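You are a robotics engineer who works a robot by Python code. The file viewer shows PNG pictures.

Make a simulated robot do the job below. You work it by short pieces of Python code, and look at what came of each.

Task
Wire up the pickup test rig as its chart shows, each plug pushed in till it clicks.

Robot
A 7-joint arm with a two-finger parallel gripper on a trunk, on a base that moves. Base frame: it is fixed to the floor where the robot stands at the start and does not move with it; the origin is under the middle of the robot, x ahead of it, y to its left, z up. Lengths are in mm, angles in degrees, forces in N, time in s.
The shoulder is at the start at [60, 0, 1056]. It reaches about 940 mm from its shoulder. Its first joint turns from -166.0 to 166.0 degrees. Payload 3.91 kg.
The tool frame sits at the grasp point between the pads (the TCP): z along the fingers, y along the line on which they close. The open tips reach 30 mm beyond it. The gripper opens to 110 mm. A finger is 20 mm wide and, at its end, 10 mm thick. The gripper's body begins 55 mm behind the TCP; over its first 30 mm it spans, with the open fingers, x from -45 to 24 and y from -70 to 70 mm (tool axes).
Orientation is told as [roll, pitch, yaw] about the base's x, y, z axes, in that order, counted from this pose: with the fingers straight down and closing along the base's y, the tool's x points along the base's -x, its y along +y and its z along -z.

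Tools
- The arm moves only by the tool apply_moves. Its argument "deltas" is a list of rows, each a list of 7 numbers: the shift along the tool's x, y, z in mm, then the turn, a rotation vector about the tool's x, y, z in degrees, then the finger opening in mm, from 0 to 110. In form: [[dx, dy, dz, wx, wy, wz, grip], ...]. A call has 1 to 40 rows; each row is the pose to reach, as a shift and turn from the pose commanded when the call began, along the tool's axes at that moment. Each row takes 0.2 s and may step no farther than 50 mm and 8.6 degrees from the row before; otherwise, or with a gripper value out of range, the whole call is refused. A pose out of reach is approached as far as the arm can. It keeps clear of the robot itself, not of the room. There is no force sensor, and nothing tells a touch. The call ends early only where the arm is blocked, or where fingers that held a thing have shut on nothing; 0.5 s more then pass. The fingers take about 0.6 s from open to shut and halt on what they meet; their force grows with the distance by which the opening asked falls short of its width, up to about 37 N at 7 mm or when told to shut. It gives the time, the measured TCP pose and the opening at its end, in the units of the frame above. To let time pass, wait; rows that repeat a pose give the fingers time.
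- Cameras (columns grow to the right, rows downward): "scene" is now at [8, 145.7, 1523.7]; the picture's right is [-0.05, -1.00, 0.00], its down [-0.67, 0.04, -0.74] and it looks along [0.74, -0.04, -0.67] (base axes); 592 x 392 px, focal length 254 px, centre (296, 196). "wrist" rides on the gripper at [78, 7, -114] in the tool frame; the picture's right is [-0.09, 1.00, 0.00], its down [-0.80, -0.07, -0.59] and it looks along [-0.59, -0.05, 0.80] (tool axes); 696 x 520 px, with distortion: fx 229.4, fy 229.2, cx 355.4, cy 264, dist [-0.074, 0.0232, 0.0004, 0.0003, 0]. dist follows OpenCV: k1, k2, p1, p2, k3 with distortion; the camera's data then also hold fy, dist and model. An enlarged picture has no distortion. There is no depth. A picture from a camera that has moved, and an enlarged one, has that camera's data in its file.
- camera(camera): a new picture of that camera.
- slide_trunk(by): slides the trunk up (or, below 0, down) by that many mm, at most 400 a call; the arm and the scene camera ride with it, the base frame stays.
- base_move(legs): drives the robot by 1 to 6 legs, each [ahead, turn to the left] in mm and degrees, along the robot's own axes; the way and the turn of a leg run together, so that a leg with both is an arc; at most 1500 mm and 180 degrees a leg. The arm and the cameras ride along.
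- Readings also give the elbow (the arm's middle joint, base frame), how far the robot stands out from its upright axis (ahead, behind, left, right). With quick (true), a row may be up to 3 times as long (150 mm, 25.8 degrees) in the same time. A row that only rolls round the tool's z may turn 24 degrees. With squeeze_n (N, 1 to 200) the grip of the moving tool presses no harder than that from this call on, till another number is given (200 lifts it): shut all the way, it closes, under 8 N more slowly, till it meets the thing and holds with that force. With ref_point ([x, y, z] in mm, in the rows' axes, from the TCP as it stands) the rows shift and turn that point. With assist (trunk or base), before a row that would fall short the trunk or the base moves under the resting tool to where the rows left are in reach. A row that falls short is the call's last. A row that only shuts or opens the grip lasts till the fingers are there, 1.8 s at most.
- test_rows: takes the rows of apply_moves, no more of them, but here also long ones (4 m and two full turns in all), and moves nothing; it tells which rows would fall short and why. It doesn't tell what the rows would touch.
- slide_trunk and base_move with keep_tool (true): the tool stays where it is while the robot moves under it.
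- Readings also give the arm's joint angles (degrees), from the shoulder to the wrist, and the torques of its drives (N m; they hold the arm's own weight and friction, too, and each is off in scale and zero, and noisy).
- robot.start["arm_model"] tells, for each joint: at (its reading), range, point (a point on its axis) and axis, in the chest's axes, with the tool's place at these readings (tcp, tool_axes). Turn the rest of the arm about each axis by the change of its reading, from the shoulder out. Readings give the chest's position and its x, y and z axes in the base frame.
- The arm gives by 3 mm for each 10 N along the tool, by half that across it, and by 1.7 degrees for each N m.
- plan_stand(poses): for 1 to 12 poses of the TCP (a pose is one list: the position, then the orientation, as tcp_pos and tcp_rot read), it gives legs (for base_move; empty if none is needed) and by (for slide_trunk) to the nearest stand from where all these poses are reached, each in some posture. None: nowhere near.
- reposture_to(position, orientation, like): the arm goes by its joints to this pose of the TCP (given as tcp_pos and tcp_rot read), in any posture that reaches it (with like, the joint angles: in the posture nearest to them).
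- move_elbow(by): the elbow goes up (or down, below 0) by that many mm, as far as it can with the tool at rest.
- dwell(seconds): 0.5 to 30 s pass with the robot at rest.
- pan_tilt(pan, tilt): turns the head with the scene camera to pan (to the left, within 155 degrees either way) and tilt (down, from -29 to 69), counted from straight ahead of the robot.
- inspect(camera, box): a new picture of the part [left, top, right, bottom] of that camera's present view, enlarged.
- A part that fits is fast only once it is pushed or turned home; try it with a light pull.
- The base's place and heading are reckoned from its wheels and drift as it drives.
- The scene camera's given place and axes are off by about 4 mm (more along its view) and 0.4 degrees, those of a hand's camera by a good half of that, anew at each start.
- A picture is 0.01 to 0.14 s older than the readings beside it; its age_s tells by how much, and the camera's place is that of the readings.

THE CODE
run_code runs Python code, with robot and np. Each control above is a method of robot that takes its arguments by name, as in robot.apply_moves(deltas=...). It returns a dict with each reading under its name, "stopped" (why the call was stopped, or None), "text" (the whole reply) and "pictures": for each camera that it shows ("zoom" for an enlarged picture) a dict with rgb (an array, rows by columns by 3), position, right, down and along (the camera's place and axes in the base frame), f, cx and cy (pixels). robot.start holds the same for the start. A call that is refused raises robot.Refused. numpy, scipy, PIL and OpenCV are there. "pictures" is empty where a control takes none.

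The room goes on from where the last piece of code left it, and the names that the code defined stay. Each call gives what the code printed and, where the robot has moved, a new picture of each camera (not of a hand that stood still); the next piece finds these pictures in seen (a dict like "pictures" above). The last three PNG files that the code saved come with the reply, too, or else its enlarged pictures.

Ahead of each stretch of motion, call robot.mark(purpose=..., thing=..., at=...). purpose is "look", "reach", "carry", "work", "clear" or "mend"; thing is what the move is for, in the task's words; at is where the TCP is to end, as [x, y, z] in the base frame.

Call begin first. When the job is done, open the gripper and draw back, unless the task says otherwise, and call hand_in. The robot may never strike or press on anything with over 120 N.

Request:
begin()

```text
The code runs in /workdir/runs/start0.
t: 0.0
tcp_pos: [404.2, 79.6, 1207.0]
tcp_rot: [0.0, 0.0, 0.0]
opening: 110.2
joint angles: [-4.0, -5.4, 8.2, 105.9, 0.8, 79.5, 12.0]
joint torques: [0.13, -10.27, -0.09, -6.54, -0.04, 0.04, 0.0]
elbow: [58.7, 6.0, 1438.6]
trunk travel left (down, up): [-501.0, 109.0]
robot x, y, heading: [-6.3, -1.1, -0.1]
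stands out: [450.0, 250.0, 258.0, 258.0]
chest position: [0.1, -0.3, 1056.1]
chest axes: [[1.0, 0.0, 0.0], [0.0, 1.0, -0.0001], [0.0, 0.0001, 1.0]]
head pan, tilt: [-3.0, 42.0]
at 0 s; pictures: scene, wrist
```

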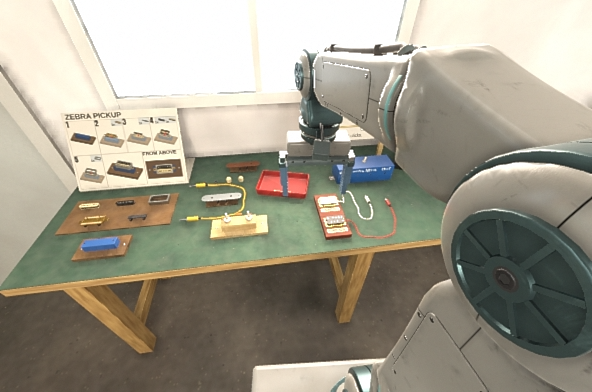

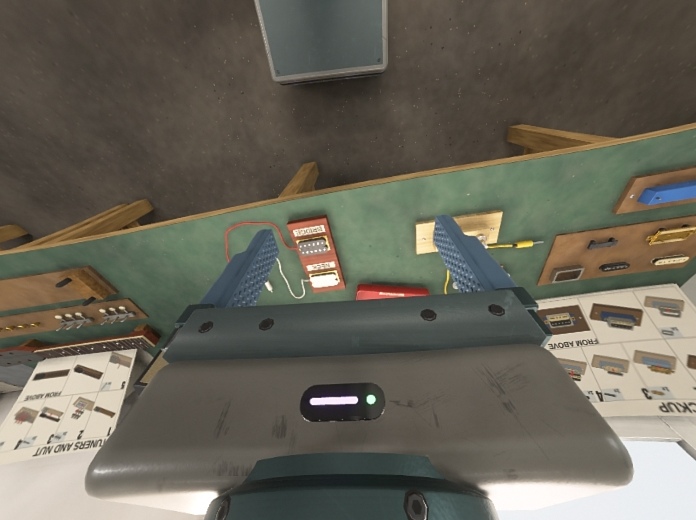

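```python
from PIL import Image
import cv2
print(robot.start.keys())
print(robot.start['arm_model'])
def save(p,name):
    Image.fromarray(p['rgb']).save(name)
for i,b in enumerate([[300,170,420,250],[170,165,290,245],[320,95,400,155]]):
    r=robot.inspect(camera='scene',box=b)
    p=r['pictures']['zoom']
    print(r['text'], {k:v for k,v in p.items() if k!='rgb'}, p['rgb'].shape)
    save(p,f'z{i}.png')
```

```text
dict_keys(['stopped', 'text', 't', 'tcp_pos', 'tcp_rot', 'opening', 'joint angles', 'joint torques', 'elbow', 'trunk travel left (down, up)', 'robot x, y, heading', 'stands out', 'chest position', 'chest axes', 'head pan, tilt', 'pictures', 'arm_model'])
{'at': [-4.02, -5.43, 8.17, 105.87, 0.79, 79.52, 12.0], 'range': [[-164.0, 164.0], [-84.0, 118.0], [-147.0, 147.0], [2.0, 147.0], [-164.0, 164.0], [-115.0, 115.0], [-172.0, 172.0]], 'point': [[60.0, -0.1, -159.9], [60.0, -0.1, 0.1], [49.2, -0.9, 113.6], [60.9, 5.3, 381.9], [175.2, 30.2, 398.7], [404.1, 78.8, 355.4], [404.1, 78.9, 285.4]], 'axis': [[0.0, 0.0001, -1.0], [-0.0701, 0.9975, 0.0001], [-0.0945, -0.0067, 0.9955], [-0.2105, 0.9775, -0.0134], [0.9618, 0.2046, -0.182], [-0.208, 0.9781, 0.0002], [-0.0001, 0.0001, -1.0]], 'slides': [False, False, False, False, False, False, False], 'tcp': [404.1, 78.9, 150.4], 'tool_axes': [[-1.0, -0.0001, 0.0001], [-0.0001, 1.0, 0.0001], [-0.0001, 0.0001, -1.0]]}
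4.90 times; it has an f, cx and cy of its own {'position': array([   8. ,  145.7, 1523.7]), 'right': array([-5.250e-02, -9.986e-01,  1.000e-04]), 'down': array([-0.6677,  0.035 , -0.7436]), 'along': array([ 0.7426, -0.0391, -0.6686]), 'f': 1244.2, 'cx': -17.6, 'cy': 127.4, 'age_s': 0.042} (392, 592, 3)
4.90 times; it has an f, cx and cy of its own {'position': array([   8. ,  145.7, 1523.7]), 'right': array([-5.250e-02, -9.986e-01,  1.000e-04]), 'down': array([-0.6677,  0.035 , -0.7436]), 'along': array([ 0.7426, -0.0391, -0.6686]), 'f': 1244.2, 'cx': 619.4, 'cy': 151.9, 'age_s': 0.042} (392, 592, 3)
6.53 times; it has an f, cx and cy of its own {'position': array([   8. ,  145.7, 1523.7]), 'right': array([-5.250e-02, -9.986e-01,  1.000e-04]), 'down': array([-0.6677,  0.035 , -0.7436]), 'along': array([ 0.7426, -0.0391, -0.6686]), 'f': 1659.0, 'cx': -122.1, 'cy': 659.9, 'age_s': 0.042} (392, 592, 3)
at 0 s; pictures: z0.png, z1.png, z2.png
```

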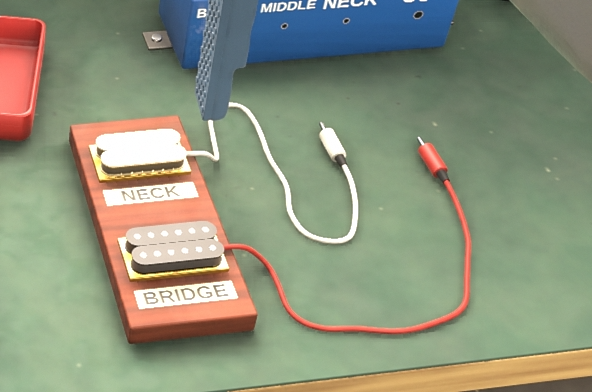

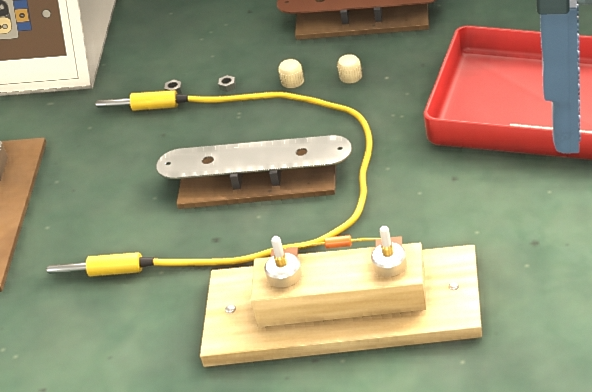

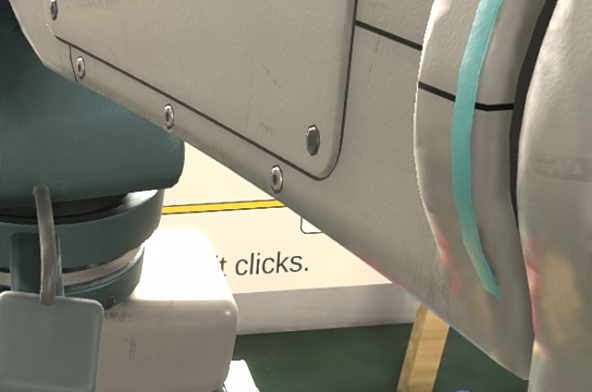

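```python
for i,b in enumerate([[320,140,410,200],[240,130,340,200]]):
    r=robot.inspect(camera='scene',box=b)
    p=r['pictures']['zoom']
    save(p,f'z{i}.png')
r=robot.inspect(camera='wrist',box=[0,200,300,480]);save(r['pictures']['zoom'],'z2.png')
for k,v in robot.start['pictures'].items(): print(k,{a:b for a,b in v.items() if a!='rgb'})
```

```text
scene {'position': array([   8. ,  145.7, 1523.7]), 'right': array([-5.250e-02, -9.986e-01,  1.000e-04]), 'down': array([-0.6677,  0.035 , -0.7436]), 'along': array([ 0.7426, -0.0391, -0.6686]), 'f': 253.9, 'cx': 296.0, 'cy': 196.0, 'age_s': 0.042}
wrist {'position': array([ 325.7,   85.6, 1320.1]), 'right': array([0.0876, 0.9961, 0.0017]), 'down': array([ 0.8011, -0.0716,  0.5943]), 'along': array([ 0.5921, -0.0507, -0.8043]), 'f': 229.4, 'cx': 355.4, 'cy': 264.0, 'fy': 229.2, 'dist': array([-0.074 ,  0.0232,  0.0004,  0.0003,  0.    ]), 'model': 'radial', 'age_s': 0.021}
at 0 s; pictures: z0.png, z1.png, z2.png
```

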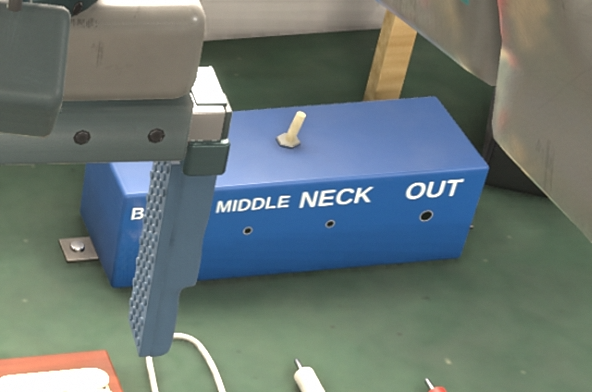

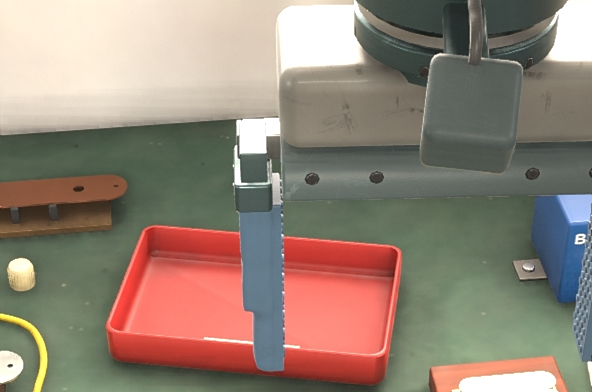

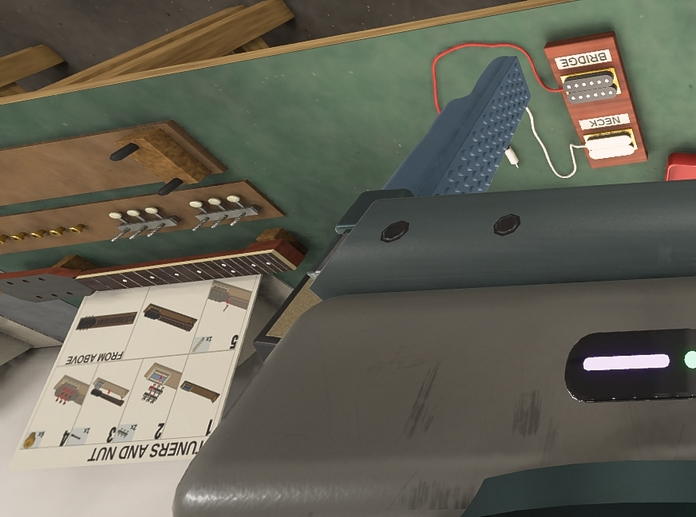

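```python
from scipy.spatial.transform import Rotation as Rot
np.set_printoptions(precision=2,suppress=True)
def ray(p,u,v):
    if 'dist' in p and p.get('dist') is not None:
        K=np.array([[p['f'],0,p['cx']],[0,p.get('fy',p['f']),p['cy']],[0,0,1.]])
        x,y=cv2.undistortPointsIter(np.array([[[u,v]]],float),K,np.array(p['dist']),None,None,(3,100,1e-9))[0,0]
    else:
        x=(u-p['cx'])/p['f'];y=(v-p['cy'])/p['f']
    d=np.array(p['right'])*x+np.array(p['down'])*y+np.array(p['along'])
    return np.array(p['position'],float),d/np.linalg.norm(d)
def hit(p,u,v,z):
    o,d=ray(p,u,v);return o+d*(z-o[2])/d[2]
def tri(*obs):
    A=np.zeros((3,3));b=np.zeros(3);R=[ray(*o) for o in obs]
    for o,d in R:
        M=np.eye(3)-np.outer(d,d);A+=M;b+=M@o
    X=np.linalg.solve(A,b)
    return X,np.array([np.linalg.norm(np.cross(X-o,d)) for o,d in R])
def proj(p,X):
    d=np.array(X,float)-p['position']
    z=d@p['along'];x=d@p['right']/z;y=d@p['down']/z
    if p.get('dist') is not None:
        k1,k2,p1,p2,k3=p['dist'];r2=x*x+y*y;s=1+k1*r2+k2*r2*r2+k3*r2**3
        x,y=x*s+2*p1*x*y+p2*(r2+2*x*x),y*s+p1*(r2+2*y*y)+2*p2*x*y
    return np.array([p['cx']+p['f']*x,p['cy']+p.get('fy',p['f'])*y]).T
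def zoom(cam,box,name=None):
    p=robot.inspect(camera=cam,box=[int(round(b)) for b in box])['pictures']['zoom']
    if name: save(p,name)
    return p
s0=zoom('scene',[305,180,395,245],'z0.png')
w0=zoom('wrist',[220,200,360,305],'z1.png')
w1=zoom('wrist',[410,195,560,305],'z2.png')
```

```text
at 0 s; pictures: z0.png, z1.png, z2.png
```

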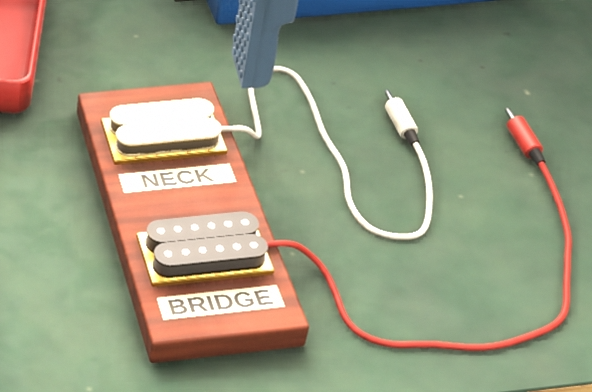

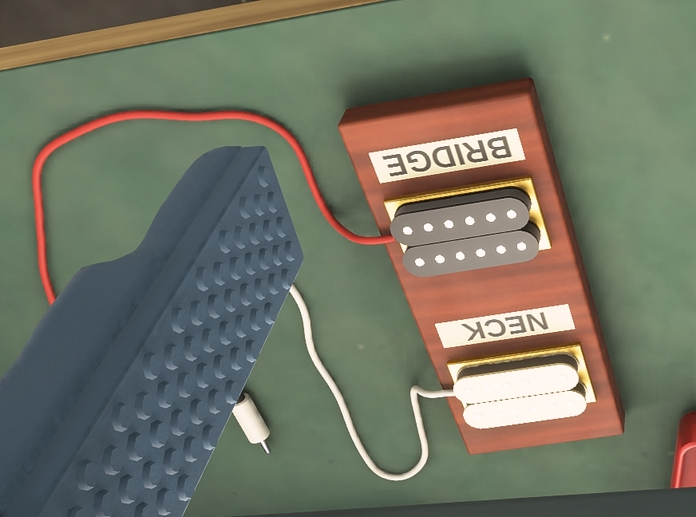

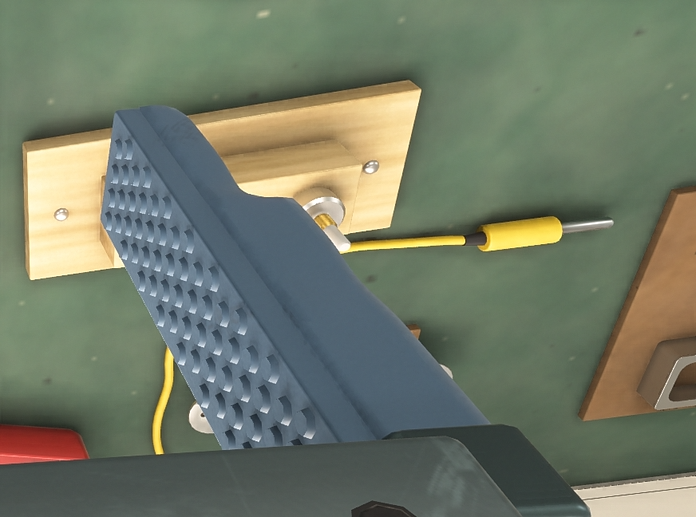

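```python
s1=zoom('scene',[170,165,290,245])
print(tri((s0,387,91),(w0,269,453)))
print(tri((s0,157,298),(w0,525,159)),tri((s0,285,307),(w0,369,153)))
print(tri((s0,78,94),(w0,623,433)),tri((s0,211,82),(w0,470,452)))
print(tri((s1,48,269),(w1,613,222)),tri((s1,230,308),(w1,371,166)),tri((s1,453,286),(w1,61,214)))
```

```text
(array([ 697.46, -150.68,  901.9 ]), array([6.35, 6.35]))
(array([560.22,   5.73, 871.85]), array([6.94, 6.94])) (array([544.31, -61.15, 881.44]), array([7.02, 7.02]))
(array([754.98,  28.15, 849.26]), array([7.05, 7.05])) (array([709.56, -46.02, 900.93]), array([6.72, 6.72]))
(array([648.2 , 530.04, 848.54]), array([2.57, 2.57])) (array([601.33, 388.42, 849.56]), array([3.83, 3.83])) (array([621.48, 231.23, 841.24]), array([4.82, 4.82]))
at 0 s; pictures: 011_zoom.png
```

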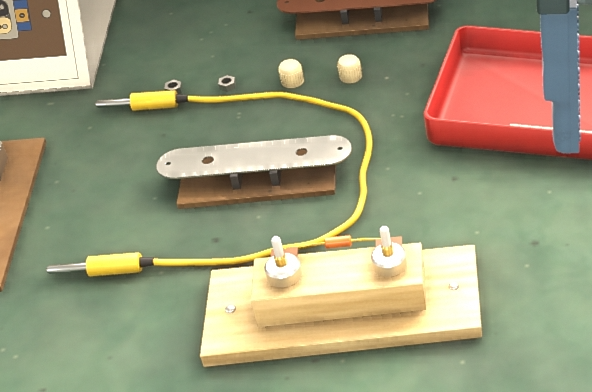

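```python
S=robot.start['pictures']['scene'];W=robot.start['pictures']['wrist']
for n,(u,v,z) in dict(edgeL=(2,290,845),edgeM=(250,259,845),edgeR=(440,240,845),leg1=(345,322,0),leg2=(148,352,0),leg1top=(365,255,500),back=(230,153,845),base=(255,367,300),base2=(385,360,300)).items(): print(n,hit(S,u,v,z))
for n,(p,u,v,z) in dict(wtip=(s0,387,91,851),wback=(s0,414,140,851),rtip=(s0,507,109,851),rback=(s0,540,162,851),y1tip=(s1,48,269,852),y1back=(s1,153,262,852),y2tip=(s1,96,103,852),y2back=(s1,187,98,852)).items(): print(n,hit(p,u,v,z))
for n,(u,v,z) in dict(b1=(275,82,300),b2=(386,70,300),leg=(310,163,0),leg2=(512,126,0),leg3=(148,200,0),amp=(150,365,1000)).items(): print(n,hit(W,u,v,z))
print(robot.plan_stand(poses=[[700,-280,875,0,0,0],[820,-100,910,0,0,9],[840,-280,910,0,0,9]]))
r=zoom('wrist',[100,300,220,420],'z0.png')
r=zoom('scene',[360,110,440,190],'z1.png')
```

```text
edgeL [407.88 958.24 845.  ]
edgeM [474.54 265.43 845.  ]
edgeR [ 516.22 -364.46  845.  ]
leg1 [ 597.03 -169.22    0.  ]
leg2 [499.36 909.89   0.  ]
leg1top [ 705.39 -222.17  500.  ]
back [1095.2   414.02  845.  ]
base [323.37 298.19 300.  ]
base2 [ 319.99 -244.71  300.  ]
wtip [ 746.17 -168.44  851.  ]
wback [ 698.96 -173.69  851.  ]
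rtip [ 724.69 -241.99  851.  ]
rback [ 675.07 -247.26  851.  ]
y1tip [648.09 530.19 852.  ]
y1back [651.12 455.13 852.  ]
y2tip [838.86 544.47 852.  ]
y2back [841.55 469.12 852.  ]
b1 [ 241.42 -194.84  300.  ]
b2 [244.37 201.86 300.  ]
leg [ 590.99 -184.57    0.  ]
leg2 [491.09 879.11   0.  ]
leg3 [  692.21 -1232.14     0.  ]
amp [ 858.92 -535.34 1000.  ]
{'stopped': None, 'text': 'legs: [[0.0, -33.7], [270.4, 0.0], [0.0, 33.7]]\nby: 0.0', 'legs': [[0.0, -33.7], [270.4, 0.0], [0.0, 33.7]], 'by': 0.0, 'pictures': {}}
at 0 s; pictures: scene, wrist, z0.png, z1.png
```

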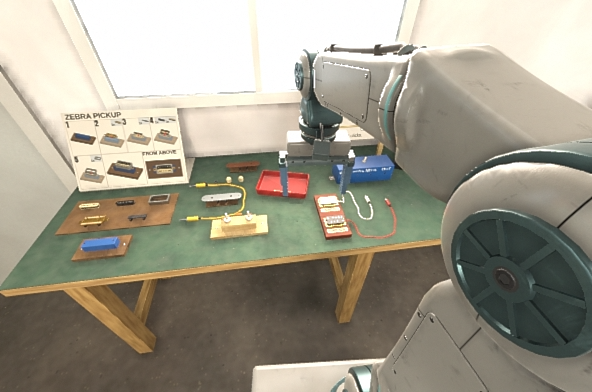

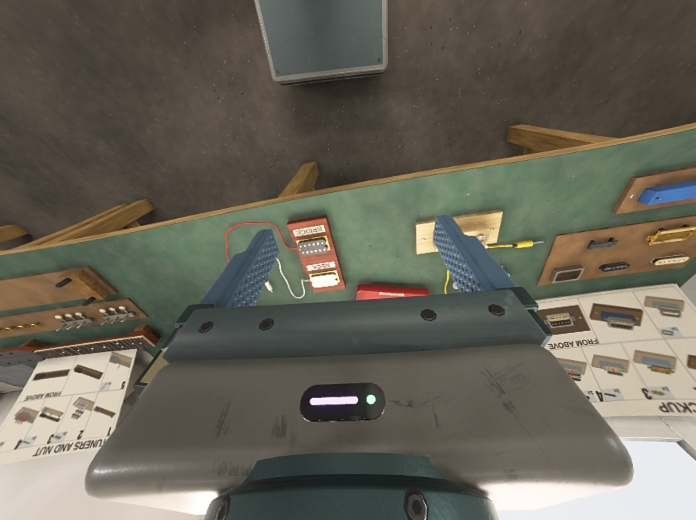

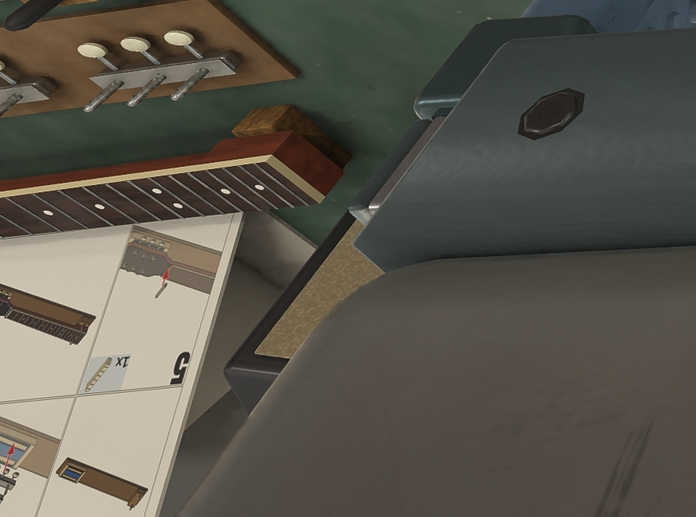

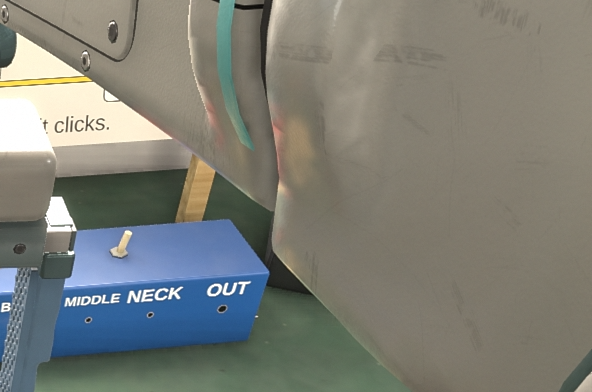

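```python
R0=np.diag([-1.,1,-1])
def Rof(rpy): return Rot.from_euler('xyz',rpy,degrees=True).as_matrix()@R0
def rpyof(R): return Rot.from_matrix(R@R0.T).as_euler('xyz',degrees=True)
st={'p':np.array(robot.start['tcp_pos'],float),'R':Rof(robot.start['tcp_rot']),'g':110.,'last':robot.start}
LOG=[]
def sync(r):
    st['p']=np.array(r['tcp_pos'],float);st['R']=Rof(r['tcp_rot']);st['last']=r
def rows_of(path):
    out=[]
    for p,R,g in path:
        out.append(list(map(float,st['R'].T@(p-st['p'])))+list(map(float,Rot.from_matrix(st['R'].T@R).as_rotvec(degrees=True)))+[float(g)])
    return out
def seg(a,b,step=40,astep=7,n=None):
    (p0,Ra,g0),(p1,Rb,g1)=a,b
    rv=Rot.from_matrix(Ra.T@Rb).as_rotvec(degrees=True)
    if n is None: n=int(max(1,np.ceil(np.linalg.norm(p1-p0)/step),np.ceil(np.linalg.norm(rv)/astep)))
    return [(p0+(p1-p0)*t,Ra@Rot.from_rotvec(rv*t,degrees=True).as_matrix(),g0+(g1-g0)*t) for t in np.arange(1,n+1)/n]
def cur(): return (st['p'].copy(),st['R'].copy(),st['g'])
def show(r):
    print({k:r[k] for k in ['stopped','t','tcp_pos','tcp_rot','opening','joint angles','joint torques','elbow','chest position']})
def run(path,**kw):
    r=robot.apply_moves(deltas=rows_of(path),**kw)
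    st['p'],st['R'],st['g']=path[-1][0].copy(),path[-1][1].copy(),path[-1][2];st['last']=r
    LOG.append((cur(),r))
    if r['stopped']: print('STOPPED',r['text']);sync(r)
    show(r);print('cmd',st['p'],rpyof(st['R']),'err',np.array(r['tcp_pos'])-st['p'])
    return r
sbox0=zoom('scene',[320,140,410,200])
robot.mark(purpose='reach',thing='pickup plugs of the test rig',at=[634,80,1207])
r=robot.base_move(legs=[[230,0]]);print(r['text']);sync(r)
```

```text
t: 1.9
tcp_pos: [639.6, 78.5, 1206.9]
tcp_rot: [0.0, 0.0, 0.1]
opening: 110.2
joint angles: [-4.0, -5.4, 8.2, 105.9, 0.8, 79.5, 12.0]
joint torques: [0.05, -10.39, -0.1, -6.2, -0.08, -0.07, 0.0]
elbow: [298.0, 5.9, 1439.9]
trunk travel left (down, up): [-501.0, 109.0]
robot x, y, heading: [236.6, -0.3, -0.1]
stands out: [450.0, 250.0, 258.0, 258.0]
chest position: [236.9, -0.5, 1055.9]
chest axes: [[1.0, 0.0007, 0.0003], [-0.0007, 1.0, -0.0001], [-0.0003, 0.0001, 1.0]]
head pan, tilt: [-3.0, 42.0]
at 2 s; pictures: scene, wrist, 016_zoom.png
```

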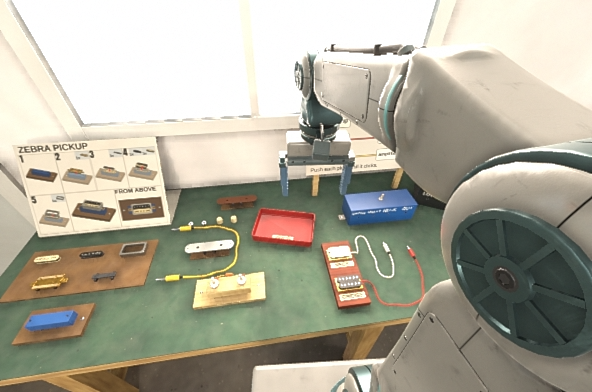

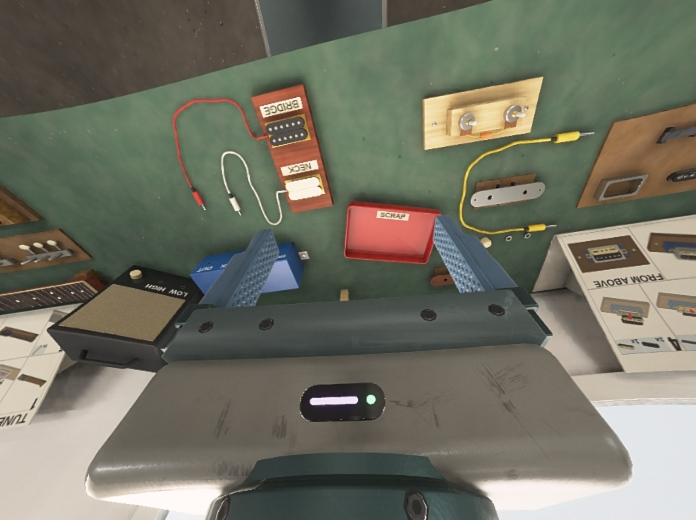

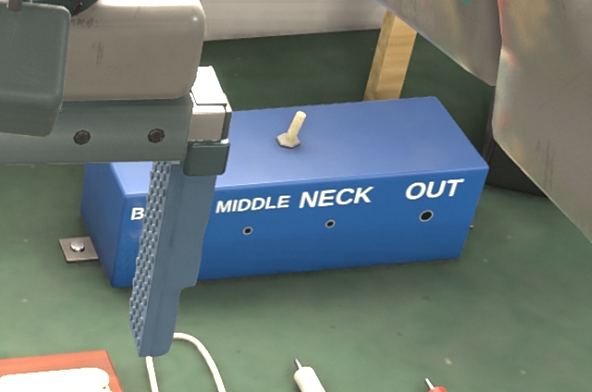

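```python
S1,W1=seen['scene'],seen['wrist']
c1=zoom('scene',[300,110,410,185],'z0.png')
wamp1=zoom('wrist',[90,240,230,345],'z1.png')
sbox1=zoom('scene',[335,178,431,242],'z2.png')
```

```text
at 2 s; pictures: z0.png, z1.png, z2.png
```

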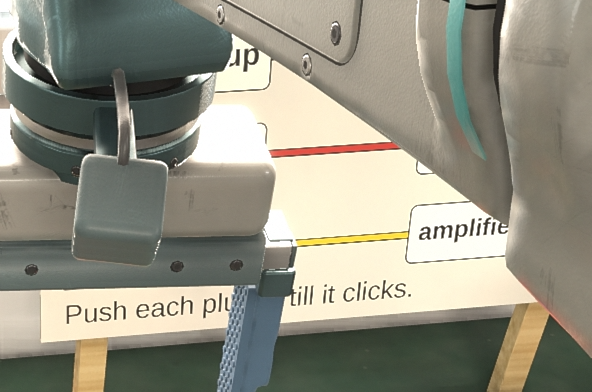

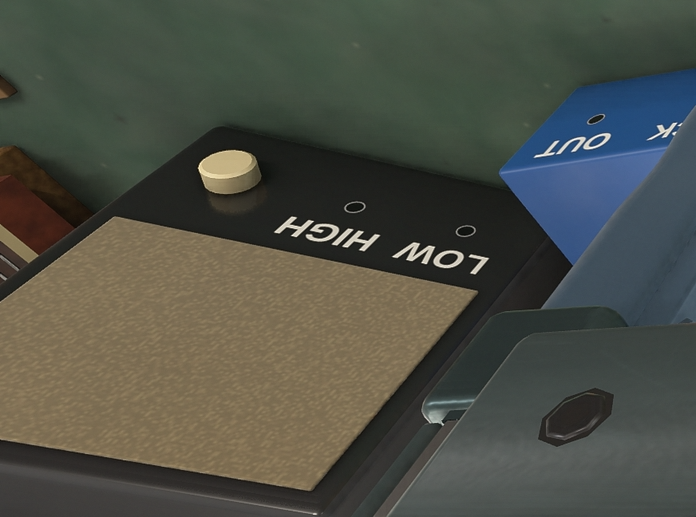

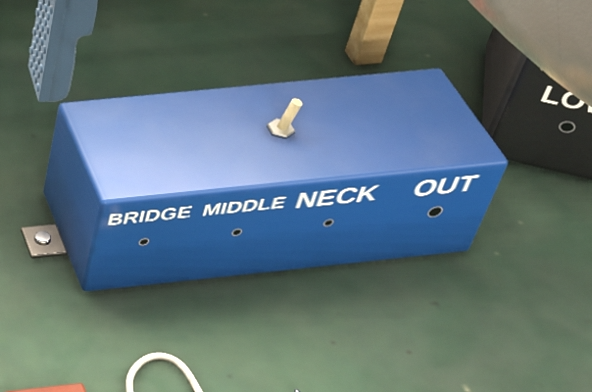

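```python
spl1=zoom('scene',[350,228,440,288],'z0.png')
wpl1=zoom('wrist',[165,130,295,230],'z1.png')
wy1=zoom('wrist',[430,115,610,255],'z2.png')
```

```text
at 2 s; pictures: z0.png, z1.png, z2.png
```

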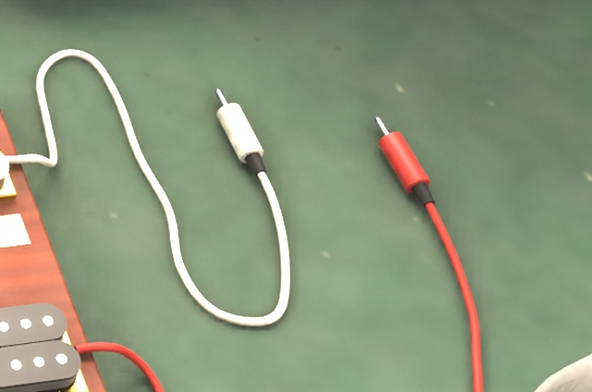

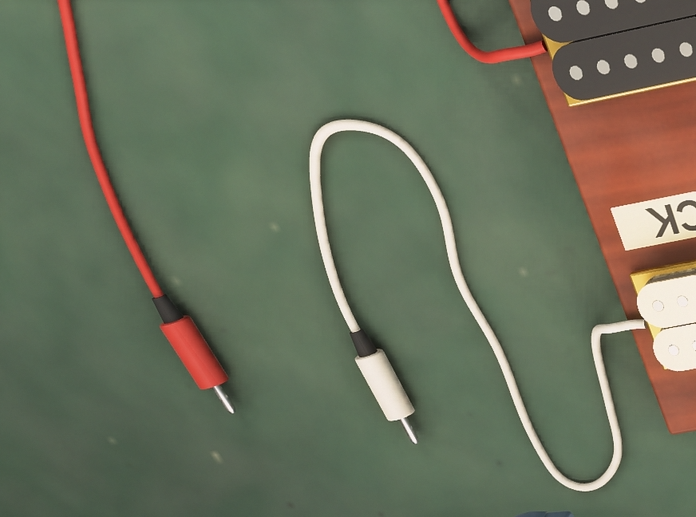

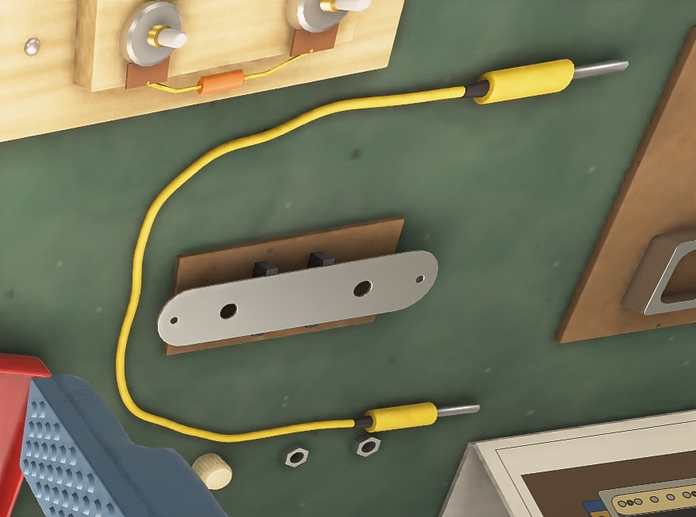

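```python
sy1=zoom('scene',[145,208,265,288],'z0.png')
wy1a=zoom('wrist',[510,95,620,178],'z1.png')
wy1b=zoom('wrist',[470,185,580,268],'z2.png')
```

```text
at 2 s; pictures: z0.png, z1.png, z2.png
```

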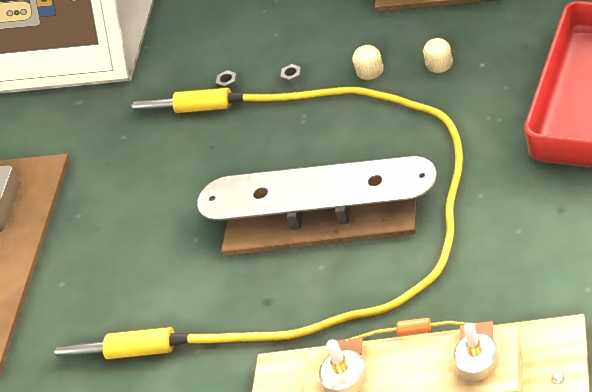

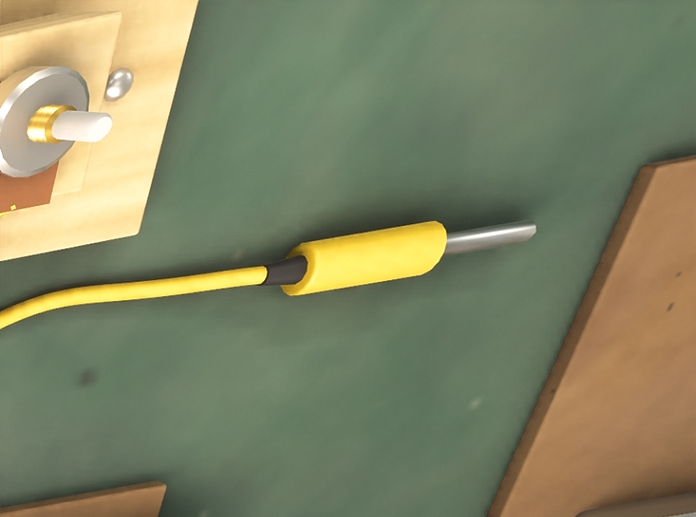

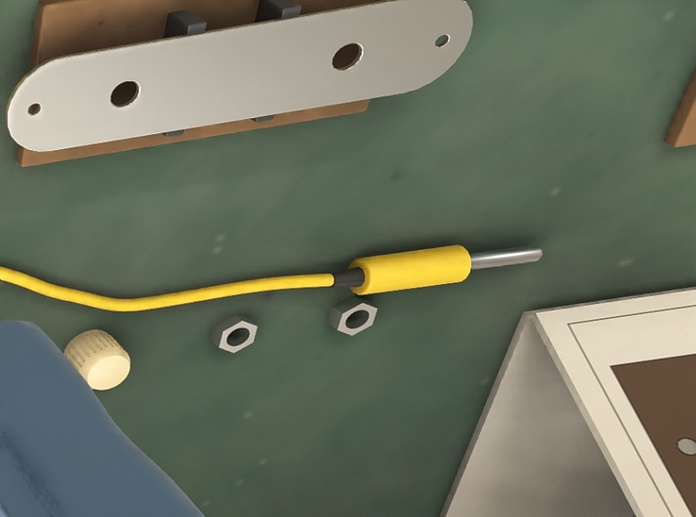

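```python
print('wtip',tri((s0,387,91),(w0,269,453),(spl1,218,90),(wpl1,416,443)),tri((w0,269,453),(wpl1,416,443)),tri((s0,387,91),(spl1,218,90)),tri((spl1,218,90),(wpl1,416,443)))
print('wback',tri((spl1,260,171),(wpl1,359,331)))
print('rtip',tri((spl1,377,118),(wpl1,233,413)),tri((spl1,428,202),(wpl1,158,296)))
print('y1',tri((sy1,56,351),(wy1a,537,230)),tri((sy1,188,338),(wy1a,265,275)),tri((w1,613,222),(wy1a,537,230)),tri((s1,48,269),(sy1,56,351)))
print('y2',tri((sy1,133,105),(wy1b,542,254)),tri((sy1,243,97),(wy1b,333,280)))
print('OUT',tri((sbox1,435,212),(wamp1,596,119)),tri((sbox1,435,212),(sbox0,426,215)))
print('NECK',tri((sbox1,328.5,222.5),(sbox0,330,223.5)))
print('LOW',tri((sbox1,567,127),(wamp1,466,231)))
for z in [880,890]: print(z,hit(wamp1,466,231,z),hit(wamp1,355,207,z),[hit(sbox1,u,v,z) for u,v in [(143.5,241.5),(237,232),(328.5,222.5),(435,212)]])
```

```text
wtip (array([ 743.74, -173.23,  859.19]), array([8.08, 8.45, 8.28, 8.09])) (array([ 751.34, -187.87,  849.33]), array([0.15, 0.15])) (array([ 762.13, -175.29,  836.49]), array([0.07, 0.07])) (array([ 737.16, -164.39,  876.16]), array([7.2, 7.2]))
wback (array([ 688.39, -168.56,  877.06]), array([6.61, 6.61]))
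rtip (array([ 715.59, -234.  ,  878.91]), array([7.33, 7.33])) (array([ 666.18, -238.13,  881.18]), array([7.2, 7.2]))
y1 (array([643.54, 524.12, 858.42]), array([2.75, 2.75])) (array([649.62, 450.28, 855.32]), array([3.33, 3.33])) (array([642.56, 523.89, 853.64]), array([1.06, 1.06])) (array([652.72, 533.06, 847.19]), array([0.1, 0.1]))
y2 (array([838.34, 542.47, 851.36]), array([2.35, 2.35])) (array([846.1 , 469.13, 846.34]), array([2.61, 2.61]))
OUT (array([ 820.63, -254.42,  920.77]), array([6.58, 6.58])) (array([ 859.19, -279.34,  872.13]), array([0.11, 0.11]))
NECK (array([ 855.35, -215.14,  870.68]), array([0.23, 0.23]))
LOW (array([ 879.9 , -351.46,  924.85]), array([6.09, 6.09]))
880 [ 923.52 -409.63  880.  ] [ 900.68 -461.81  880.  ] [array([ 837.48, -100.86,  880.  ]), array([ 842.04, -155.78,  880.  ]), array([ 846.73, -210.24,  880.  ]), array([ 851.81, -274.34,  880.  ])]
890 [ 915.34 -398.38  890.  ] [ 893.02 -449.37  890.  ] [array([828.26, -97.03, 890.  ]), array([ 832.76, -151.1 ,  890.  ]), array([ 837.37, -204.72,  890.  ]), array([ 842.38, -267.82,  890.  ])]
at 2 s; pictures: none, as the robot has not moved
```

```python
def toolcam(p,r):
    R=Rof(r['tcp_rot']);t=np.array(r['tcp_pos'])
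    return R.T@(p['position']-t),R.T@np.c_[p['right'],p['down'],p['along']]
np.set_printoptions(precision=4)
print(toolcam(W,robot.start));print(toolcam(W1,st['last']))
np.set_printoptions(precision=2)
fL110=zoom('wrist',[195,215,311,302],'z0.png');fR110=zoom('wrist',[410,205,526,292],'z1.png')
for sx in(10,-10):
    print(proj(fL110,st['p']+st['R']@[sx,-55,30]),proj(fR110,st['p']+st['R']@[sx,55,30]))
print({k:v for k,v in fL110.items() if k!='rgb'})
```

```text
(array([  78.5,    6. , -113.1]), array([[-0.0876, -0.8011, -0.5921],
       [ 0.9961, -0.0716, -0.0507],
       [-0.0017, -0.5943,  0.8043]]))
(array([  76.9854,    8.4344, -114.    ]), array([[-0.0885, -0.8013, -0.5916],
       [ 0.996 , -0.0716, -0.052 ],
       [-0.0007, -0.5939,  0.8045]]))
[476.69  66.16] [133.02  51.54]
[523.12 204.87] [115.13 199.55]
{'position': array([ 562.6,   86.8, 1320.9]), 'right': array([0.09, 1.  , 0.  ]), 'down': array([ 0.8 , -0.07,  0.59]), 'along': array([ 0.59, -0.05, -0.8 ]), 'f': 1310.3, 'cx': 950.0, 'cy': 291.5, 'age_s': 0.046}
at 2 s; pictures: z0.png, z1.png
```

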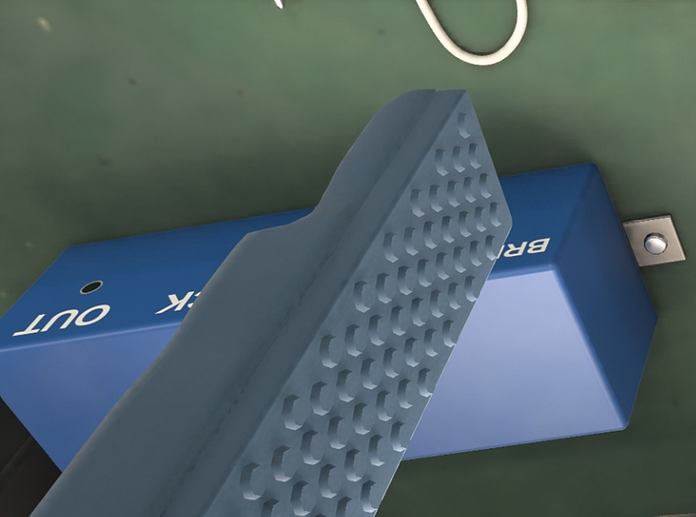

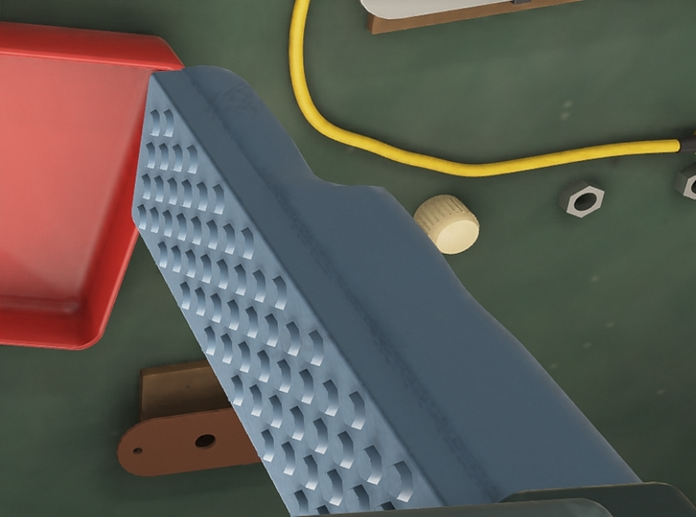

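```python
sift=cv2.SIFT_create(nfeatures=2500,contrastThreshold=0.012)
VIEWS={}
def normxy(p,uv):
    uv=np.atleast_2d(np.array(uv,float));return np.c_[(uv[:,0]-p['cx'])/p['f'],(uv[:,1]-p['cy'])/p['f']]
def capture(name,cam='wrist'):
    tiles=[];xy=[];des=[];sz=[]
    if cam=='wrist': boxes=[[x,y,x+190,y+142] for y in (0,100,200) for x in (0,168,337,506)]
    else: boxes=[[x,y,x+150,y+100] for y in (110,200,290) for x in (0,140,280,420)]
    for b in boxes:
        p=zoom(cam,b);tiles.append(p)
        g=cv2.cvtColor(p['rgb'],cv2.COLOR_RGB2GRAY)
        k,d=sift.detectAndCompute(g,None)
        if d is None: continue
        uv=np.array([q.pt for q in k])-0.25
        xy.append(normxy(p,uv));des.append(d);sz.append(np.array([q.size for q in k])/p['f'])
    full=robot.camera(camera=cam)['pictures'][cam]
    VIEWS[name]=dict(cam=cam,tiles=tiles,xy=np.vstack(xy),des=np.vstack(des),sz=np.hstack(sz),full=full,cmd=cur(),read=st['last'])
    print(name,len(VIEWS[name]['xy']),'features')
capture('w1');capture('s1','scene')
robot.mark(purpose='reach',thing='white neck pickup plug',at=[700,-187,1000])
path=seg(cur(),(np.array([700,-187,1000.]),Rof([0,0,5]),40.))
print(robot.test_rows(deltas=rows_of(path))['text'])
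r=run(path)
c2=zoom('scene',[295,95,425,185],'z0.png')
```

```text
w1 5505 features
s1 6227 features
every row is in reach
{'stopped': None, 't': 4.1, 'tcp_pos': [702.0, -186.7, 1000.1], 'tcp_rot': [0.1, -0.1, 5.1], 'opening': 40.2, 'joint angles': [17.4, 18.4, -8.8, 112.5, 3.9, 49.3, -33.4], 'joint torques': [-0.15, -19.23, -1.02, -5.25, -0.19, -0.07, 0.02], 'elbow': [444.1, -51.9, 1403.7], 'chest position': [236.9, -0.3, 1056.0]}
cmd [ 700. -187. 1000.] [0. 0. 5.] err [2.  0.3 0.1]
at 4 s; pictures: scene, wrist, z0.png
```

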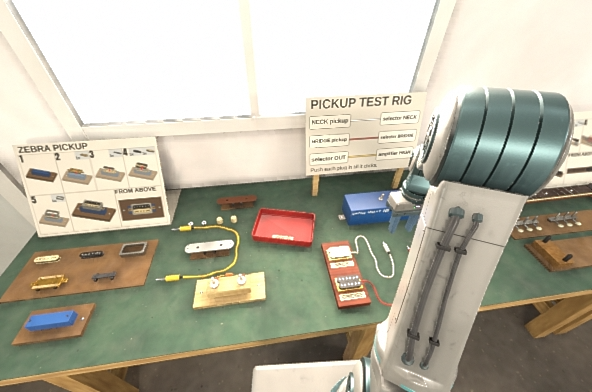

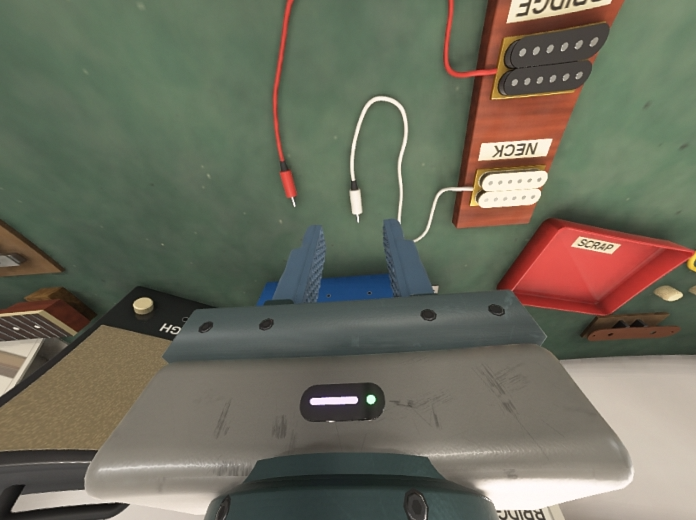

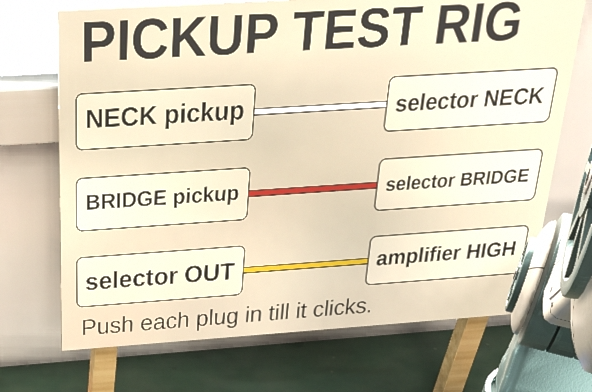

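```python
capture('w2')
wpl2=zoom('wrist',[265,150,381,237],'z0.png')
wbx2=zoom('wrist',[296,212,416,302],'z1.png')
wamp2=zoom('wrist',[100,265,216,352],'z2.png')
print(toolcam(wpl2,st['last']), st['R'].T@(wpl2['position']-st['p']))
```

```text
w2 2236 features
(array([  78.6 ,    7.13, -114.83]), array([[-0.09, -0.8 , -0.59],
       [ 1.  , -0.07, -0.05],
       [-0.  , -0.6 ,  0.8 ]])) [  76.79    6.92 -114.8 ]
at 4 s; pictures: z0.png, z1.png, z2.png
```

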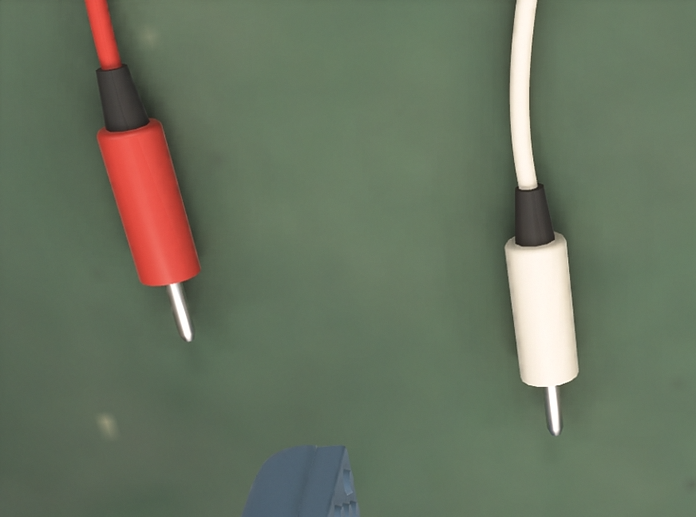

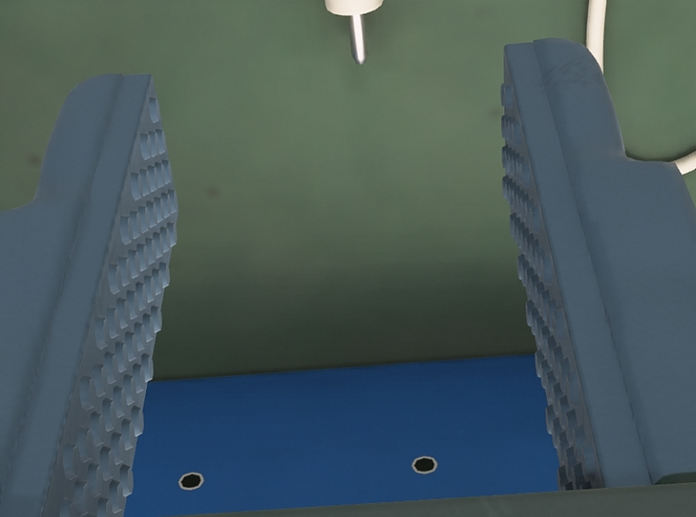

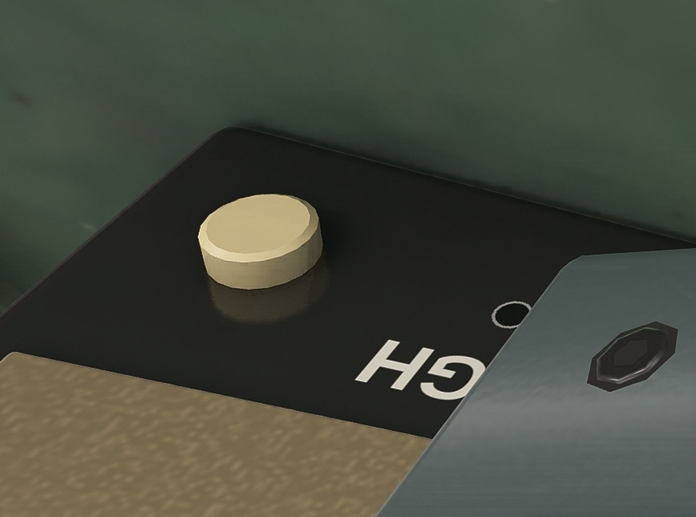

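```python
def camR(p):
    M=np.c_[p['right'],p['down'],p['along']];U,_,Vt=np.linalg.svd(M);return U@Vt
RES=0.4;X0,X1,Y0,Y1=480,1020,-650,700;ZP=850.
def ortho(name):
    V=VIEWS[name];p0=V['tiles'][0];Rc=camR(p0);c=np.array(p0['position'])
    xs=np.arange(X1,X0,-RES);ys=np.arange(Y1,Y0,-RES)
    P=np.stack(np.broadcast_arrays(xs[:,None],ys[None,:],np.full((1,1),ZP)),-1).astype(np.float32)
    Q=(P-c.astype(np.float32))@Rc.astype(np.float32)
    ok=Q[...,2]>1;x=Q[...,0]/Q[...,2];y=Q[...,1]/Q[...,2]
    acc=np.zeros(P.shape,np.float32);wt=np.zeros(P.shape[:2],np.float32)
    for p in V['tiles']:
        h,w=p['rgb'].shape[:2]
        u=(x*p['f']+p['cx']-PIX).astype(np.float32);v=(y*p['f']+p['cy']-PIX).astype(np.float32)
        m=np.clip(np.minimum(np.minimum(u,w-1-u),np.minimum(v,h-1-v))/40,0,1)*ok
        acc+=cv2.remap(p['rgb'],u,v,cv2.INTER_LINEAR).astype(np.float32)*m[...,None];wt+=m
    img=(acc/np.maximum(wt,1e-6)[...,None]).astype(np.uint8)
    mask=cv2.erode((wt>0).astype(np.uint8),np.ones((25,25),np.uint8))
    s=cv2.SIFT_create(nfeatures=9000,contrastThreshold=0.008)
    k,d=s.detectAndCompute(cv2.GaussianBlur(cv2.cvtColor(img,cv2.COLOR_RGB2GRAY),(0,0),0.8),mask)
    uv=np.array([q.pt for q in k])-0.25
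    Pw=np.c_[X1-uv[:,1]*RES,Y1-uv[:,0]*RES,np.full(len(uv),ZP)]
    q=(Pw-c)@Rc
    V.update(ortho=img,oP=Pw,oxy=q[:,:2]/q[:,2:],odes=d,osz=np.array([a.size for a in k]),oang=np.array([a.angle for a in k]),c0=c,R0=Rc)
    return len(uv)
PIX=0.0
for n in VIEWS: print(n,ortho(n))
def match(a,b):
    A,B=VIEWS[a],VIEWS[b]
    from scipy.spatial import cKDTree
    T=cKDTree(B['oP'][:,:2]);out=[]
    for i,js in enumerate(T.query_ball_point(A['oP'][:,:2],45)):
        if len(js)<2: continue
        js=np.array(js);d=np.linalg.norm(B['odes'][js]-A['odes'][i],axis=1);o=np.argsort(d);j=js[o[0]]
        if d[o[0]]<200 and d[o[0]]<0.7*d[o[1]] and abs((A['oang'][i]-B['oang'][j]+180)%360-180)<12 and abs(np.log(A['osz'][i]/B['osz'][j]))<0.25 and A['osz'][i]<25: out.append((i,j))
    return out
M={}
for a,b in [('w1','w2'),('s1','w1'),('s1','w2')]:
    M[a,b]=match(a,b);print(a,b,len(M[a,b]))
Image.fromarray(np.vstack([cv2.resize(VIEWS[n]['ortho'],None,fx=.35,fy=.35,interpolation=cv2.INTER_AREA) for n in VIEWS])).save('z0.png')
```

```text
w1 4715
s1 3562
w2 2146
w1 w2 133
s1 w1 185
s1 w2 52
at 4 s; pictures: z0.png
```

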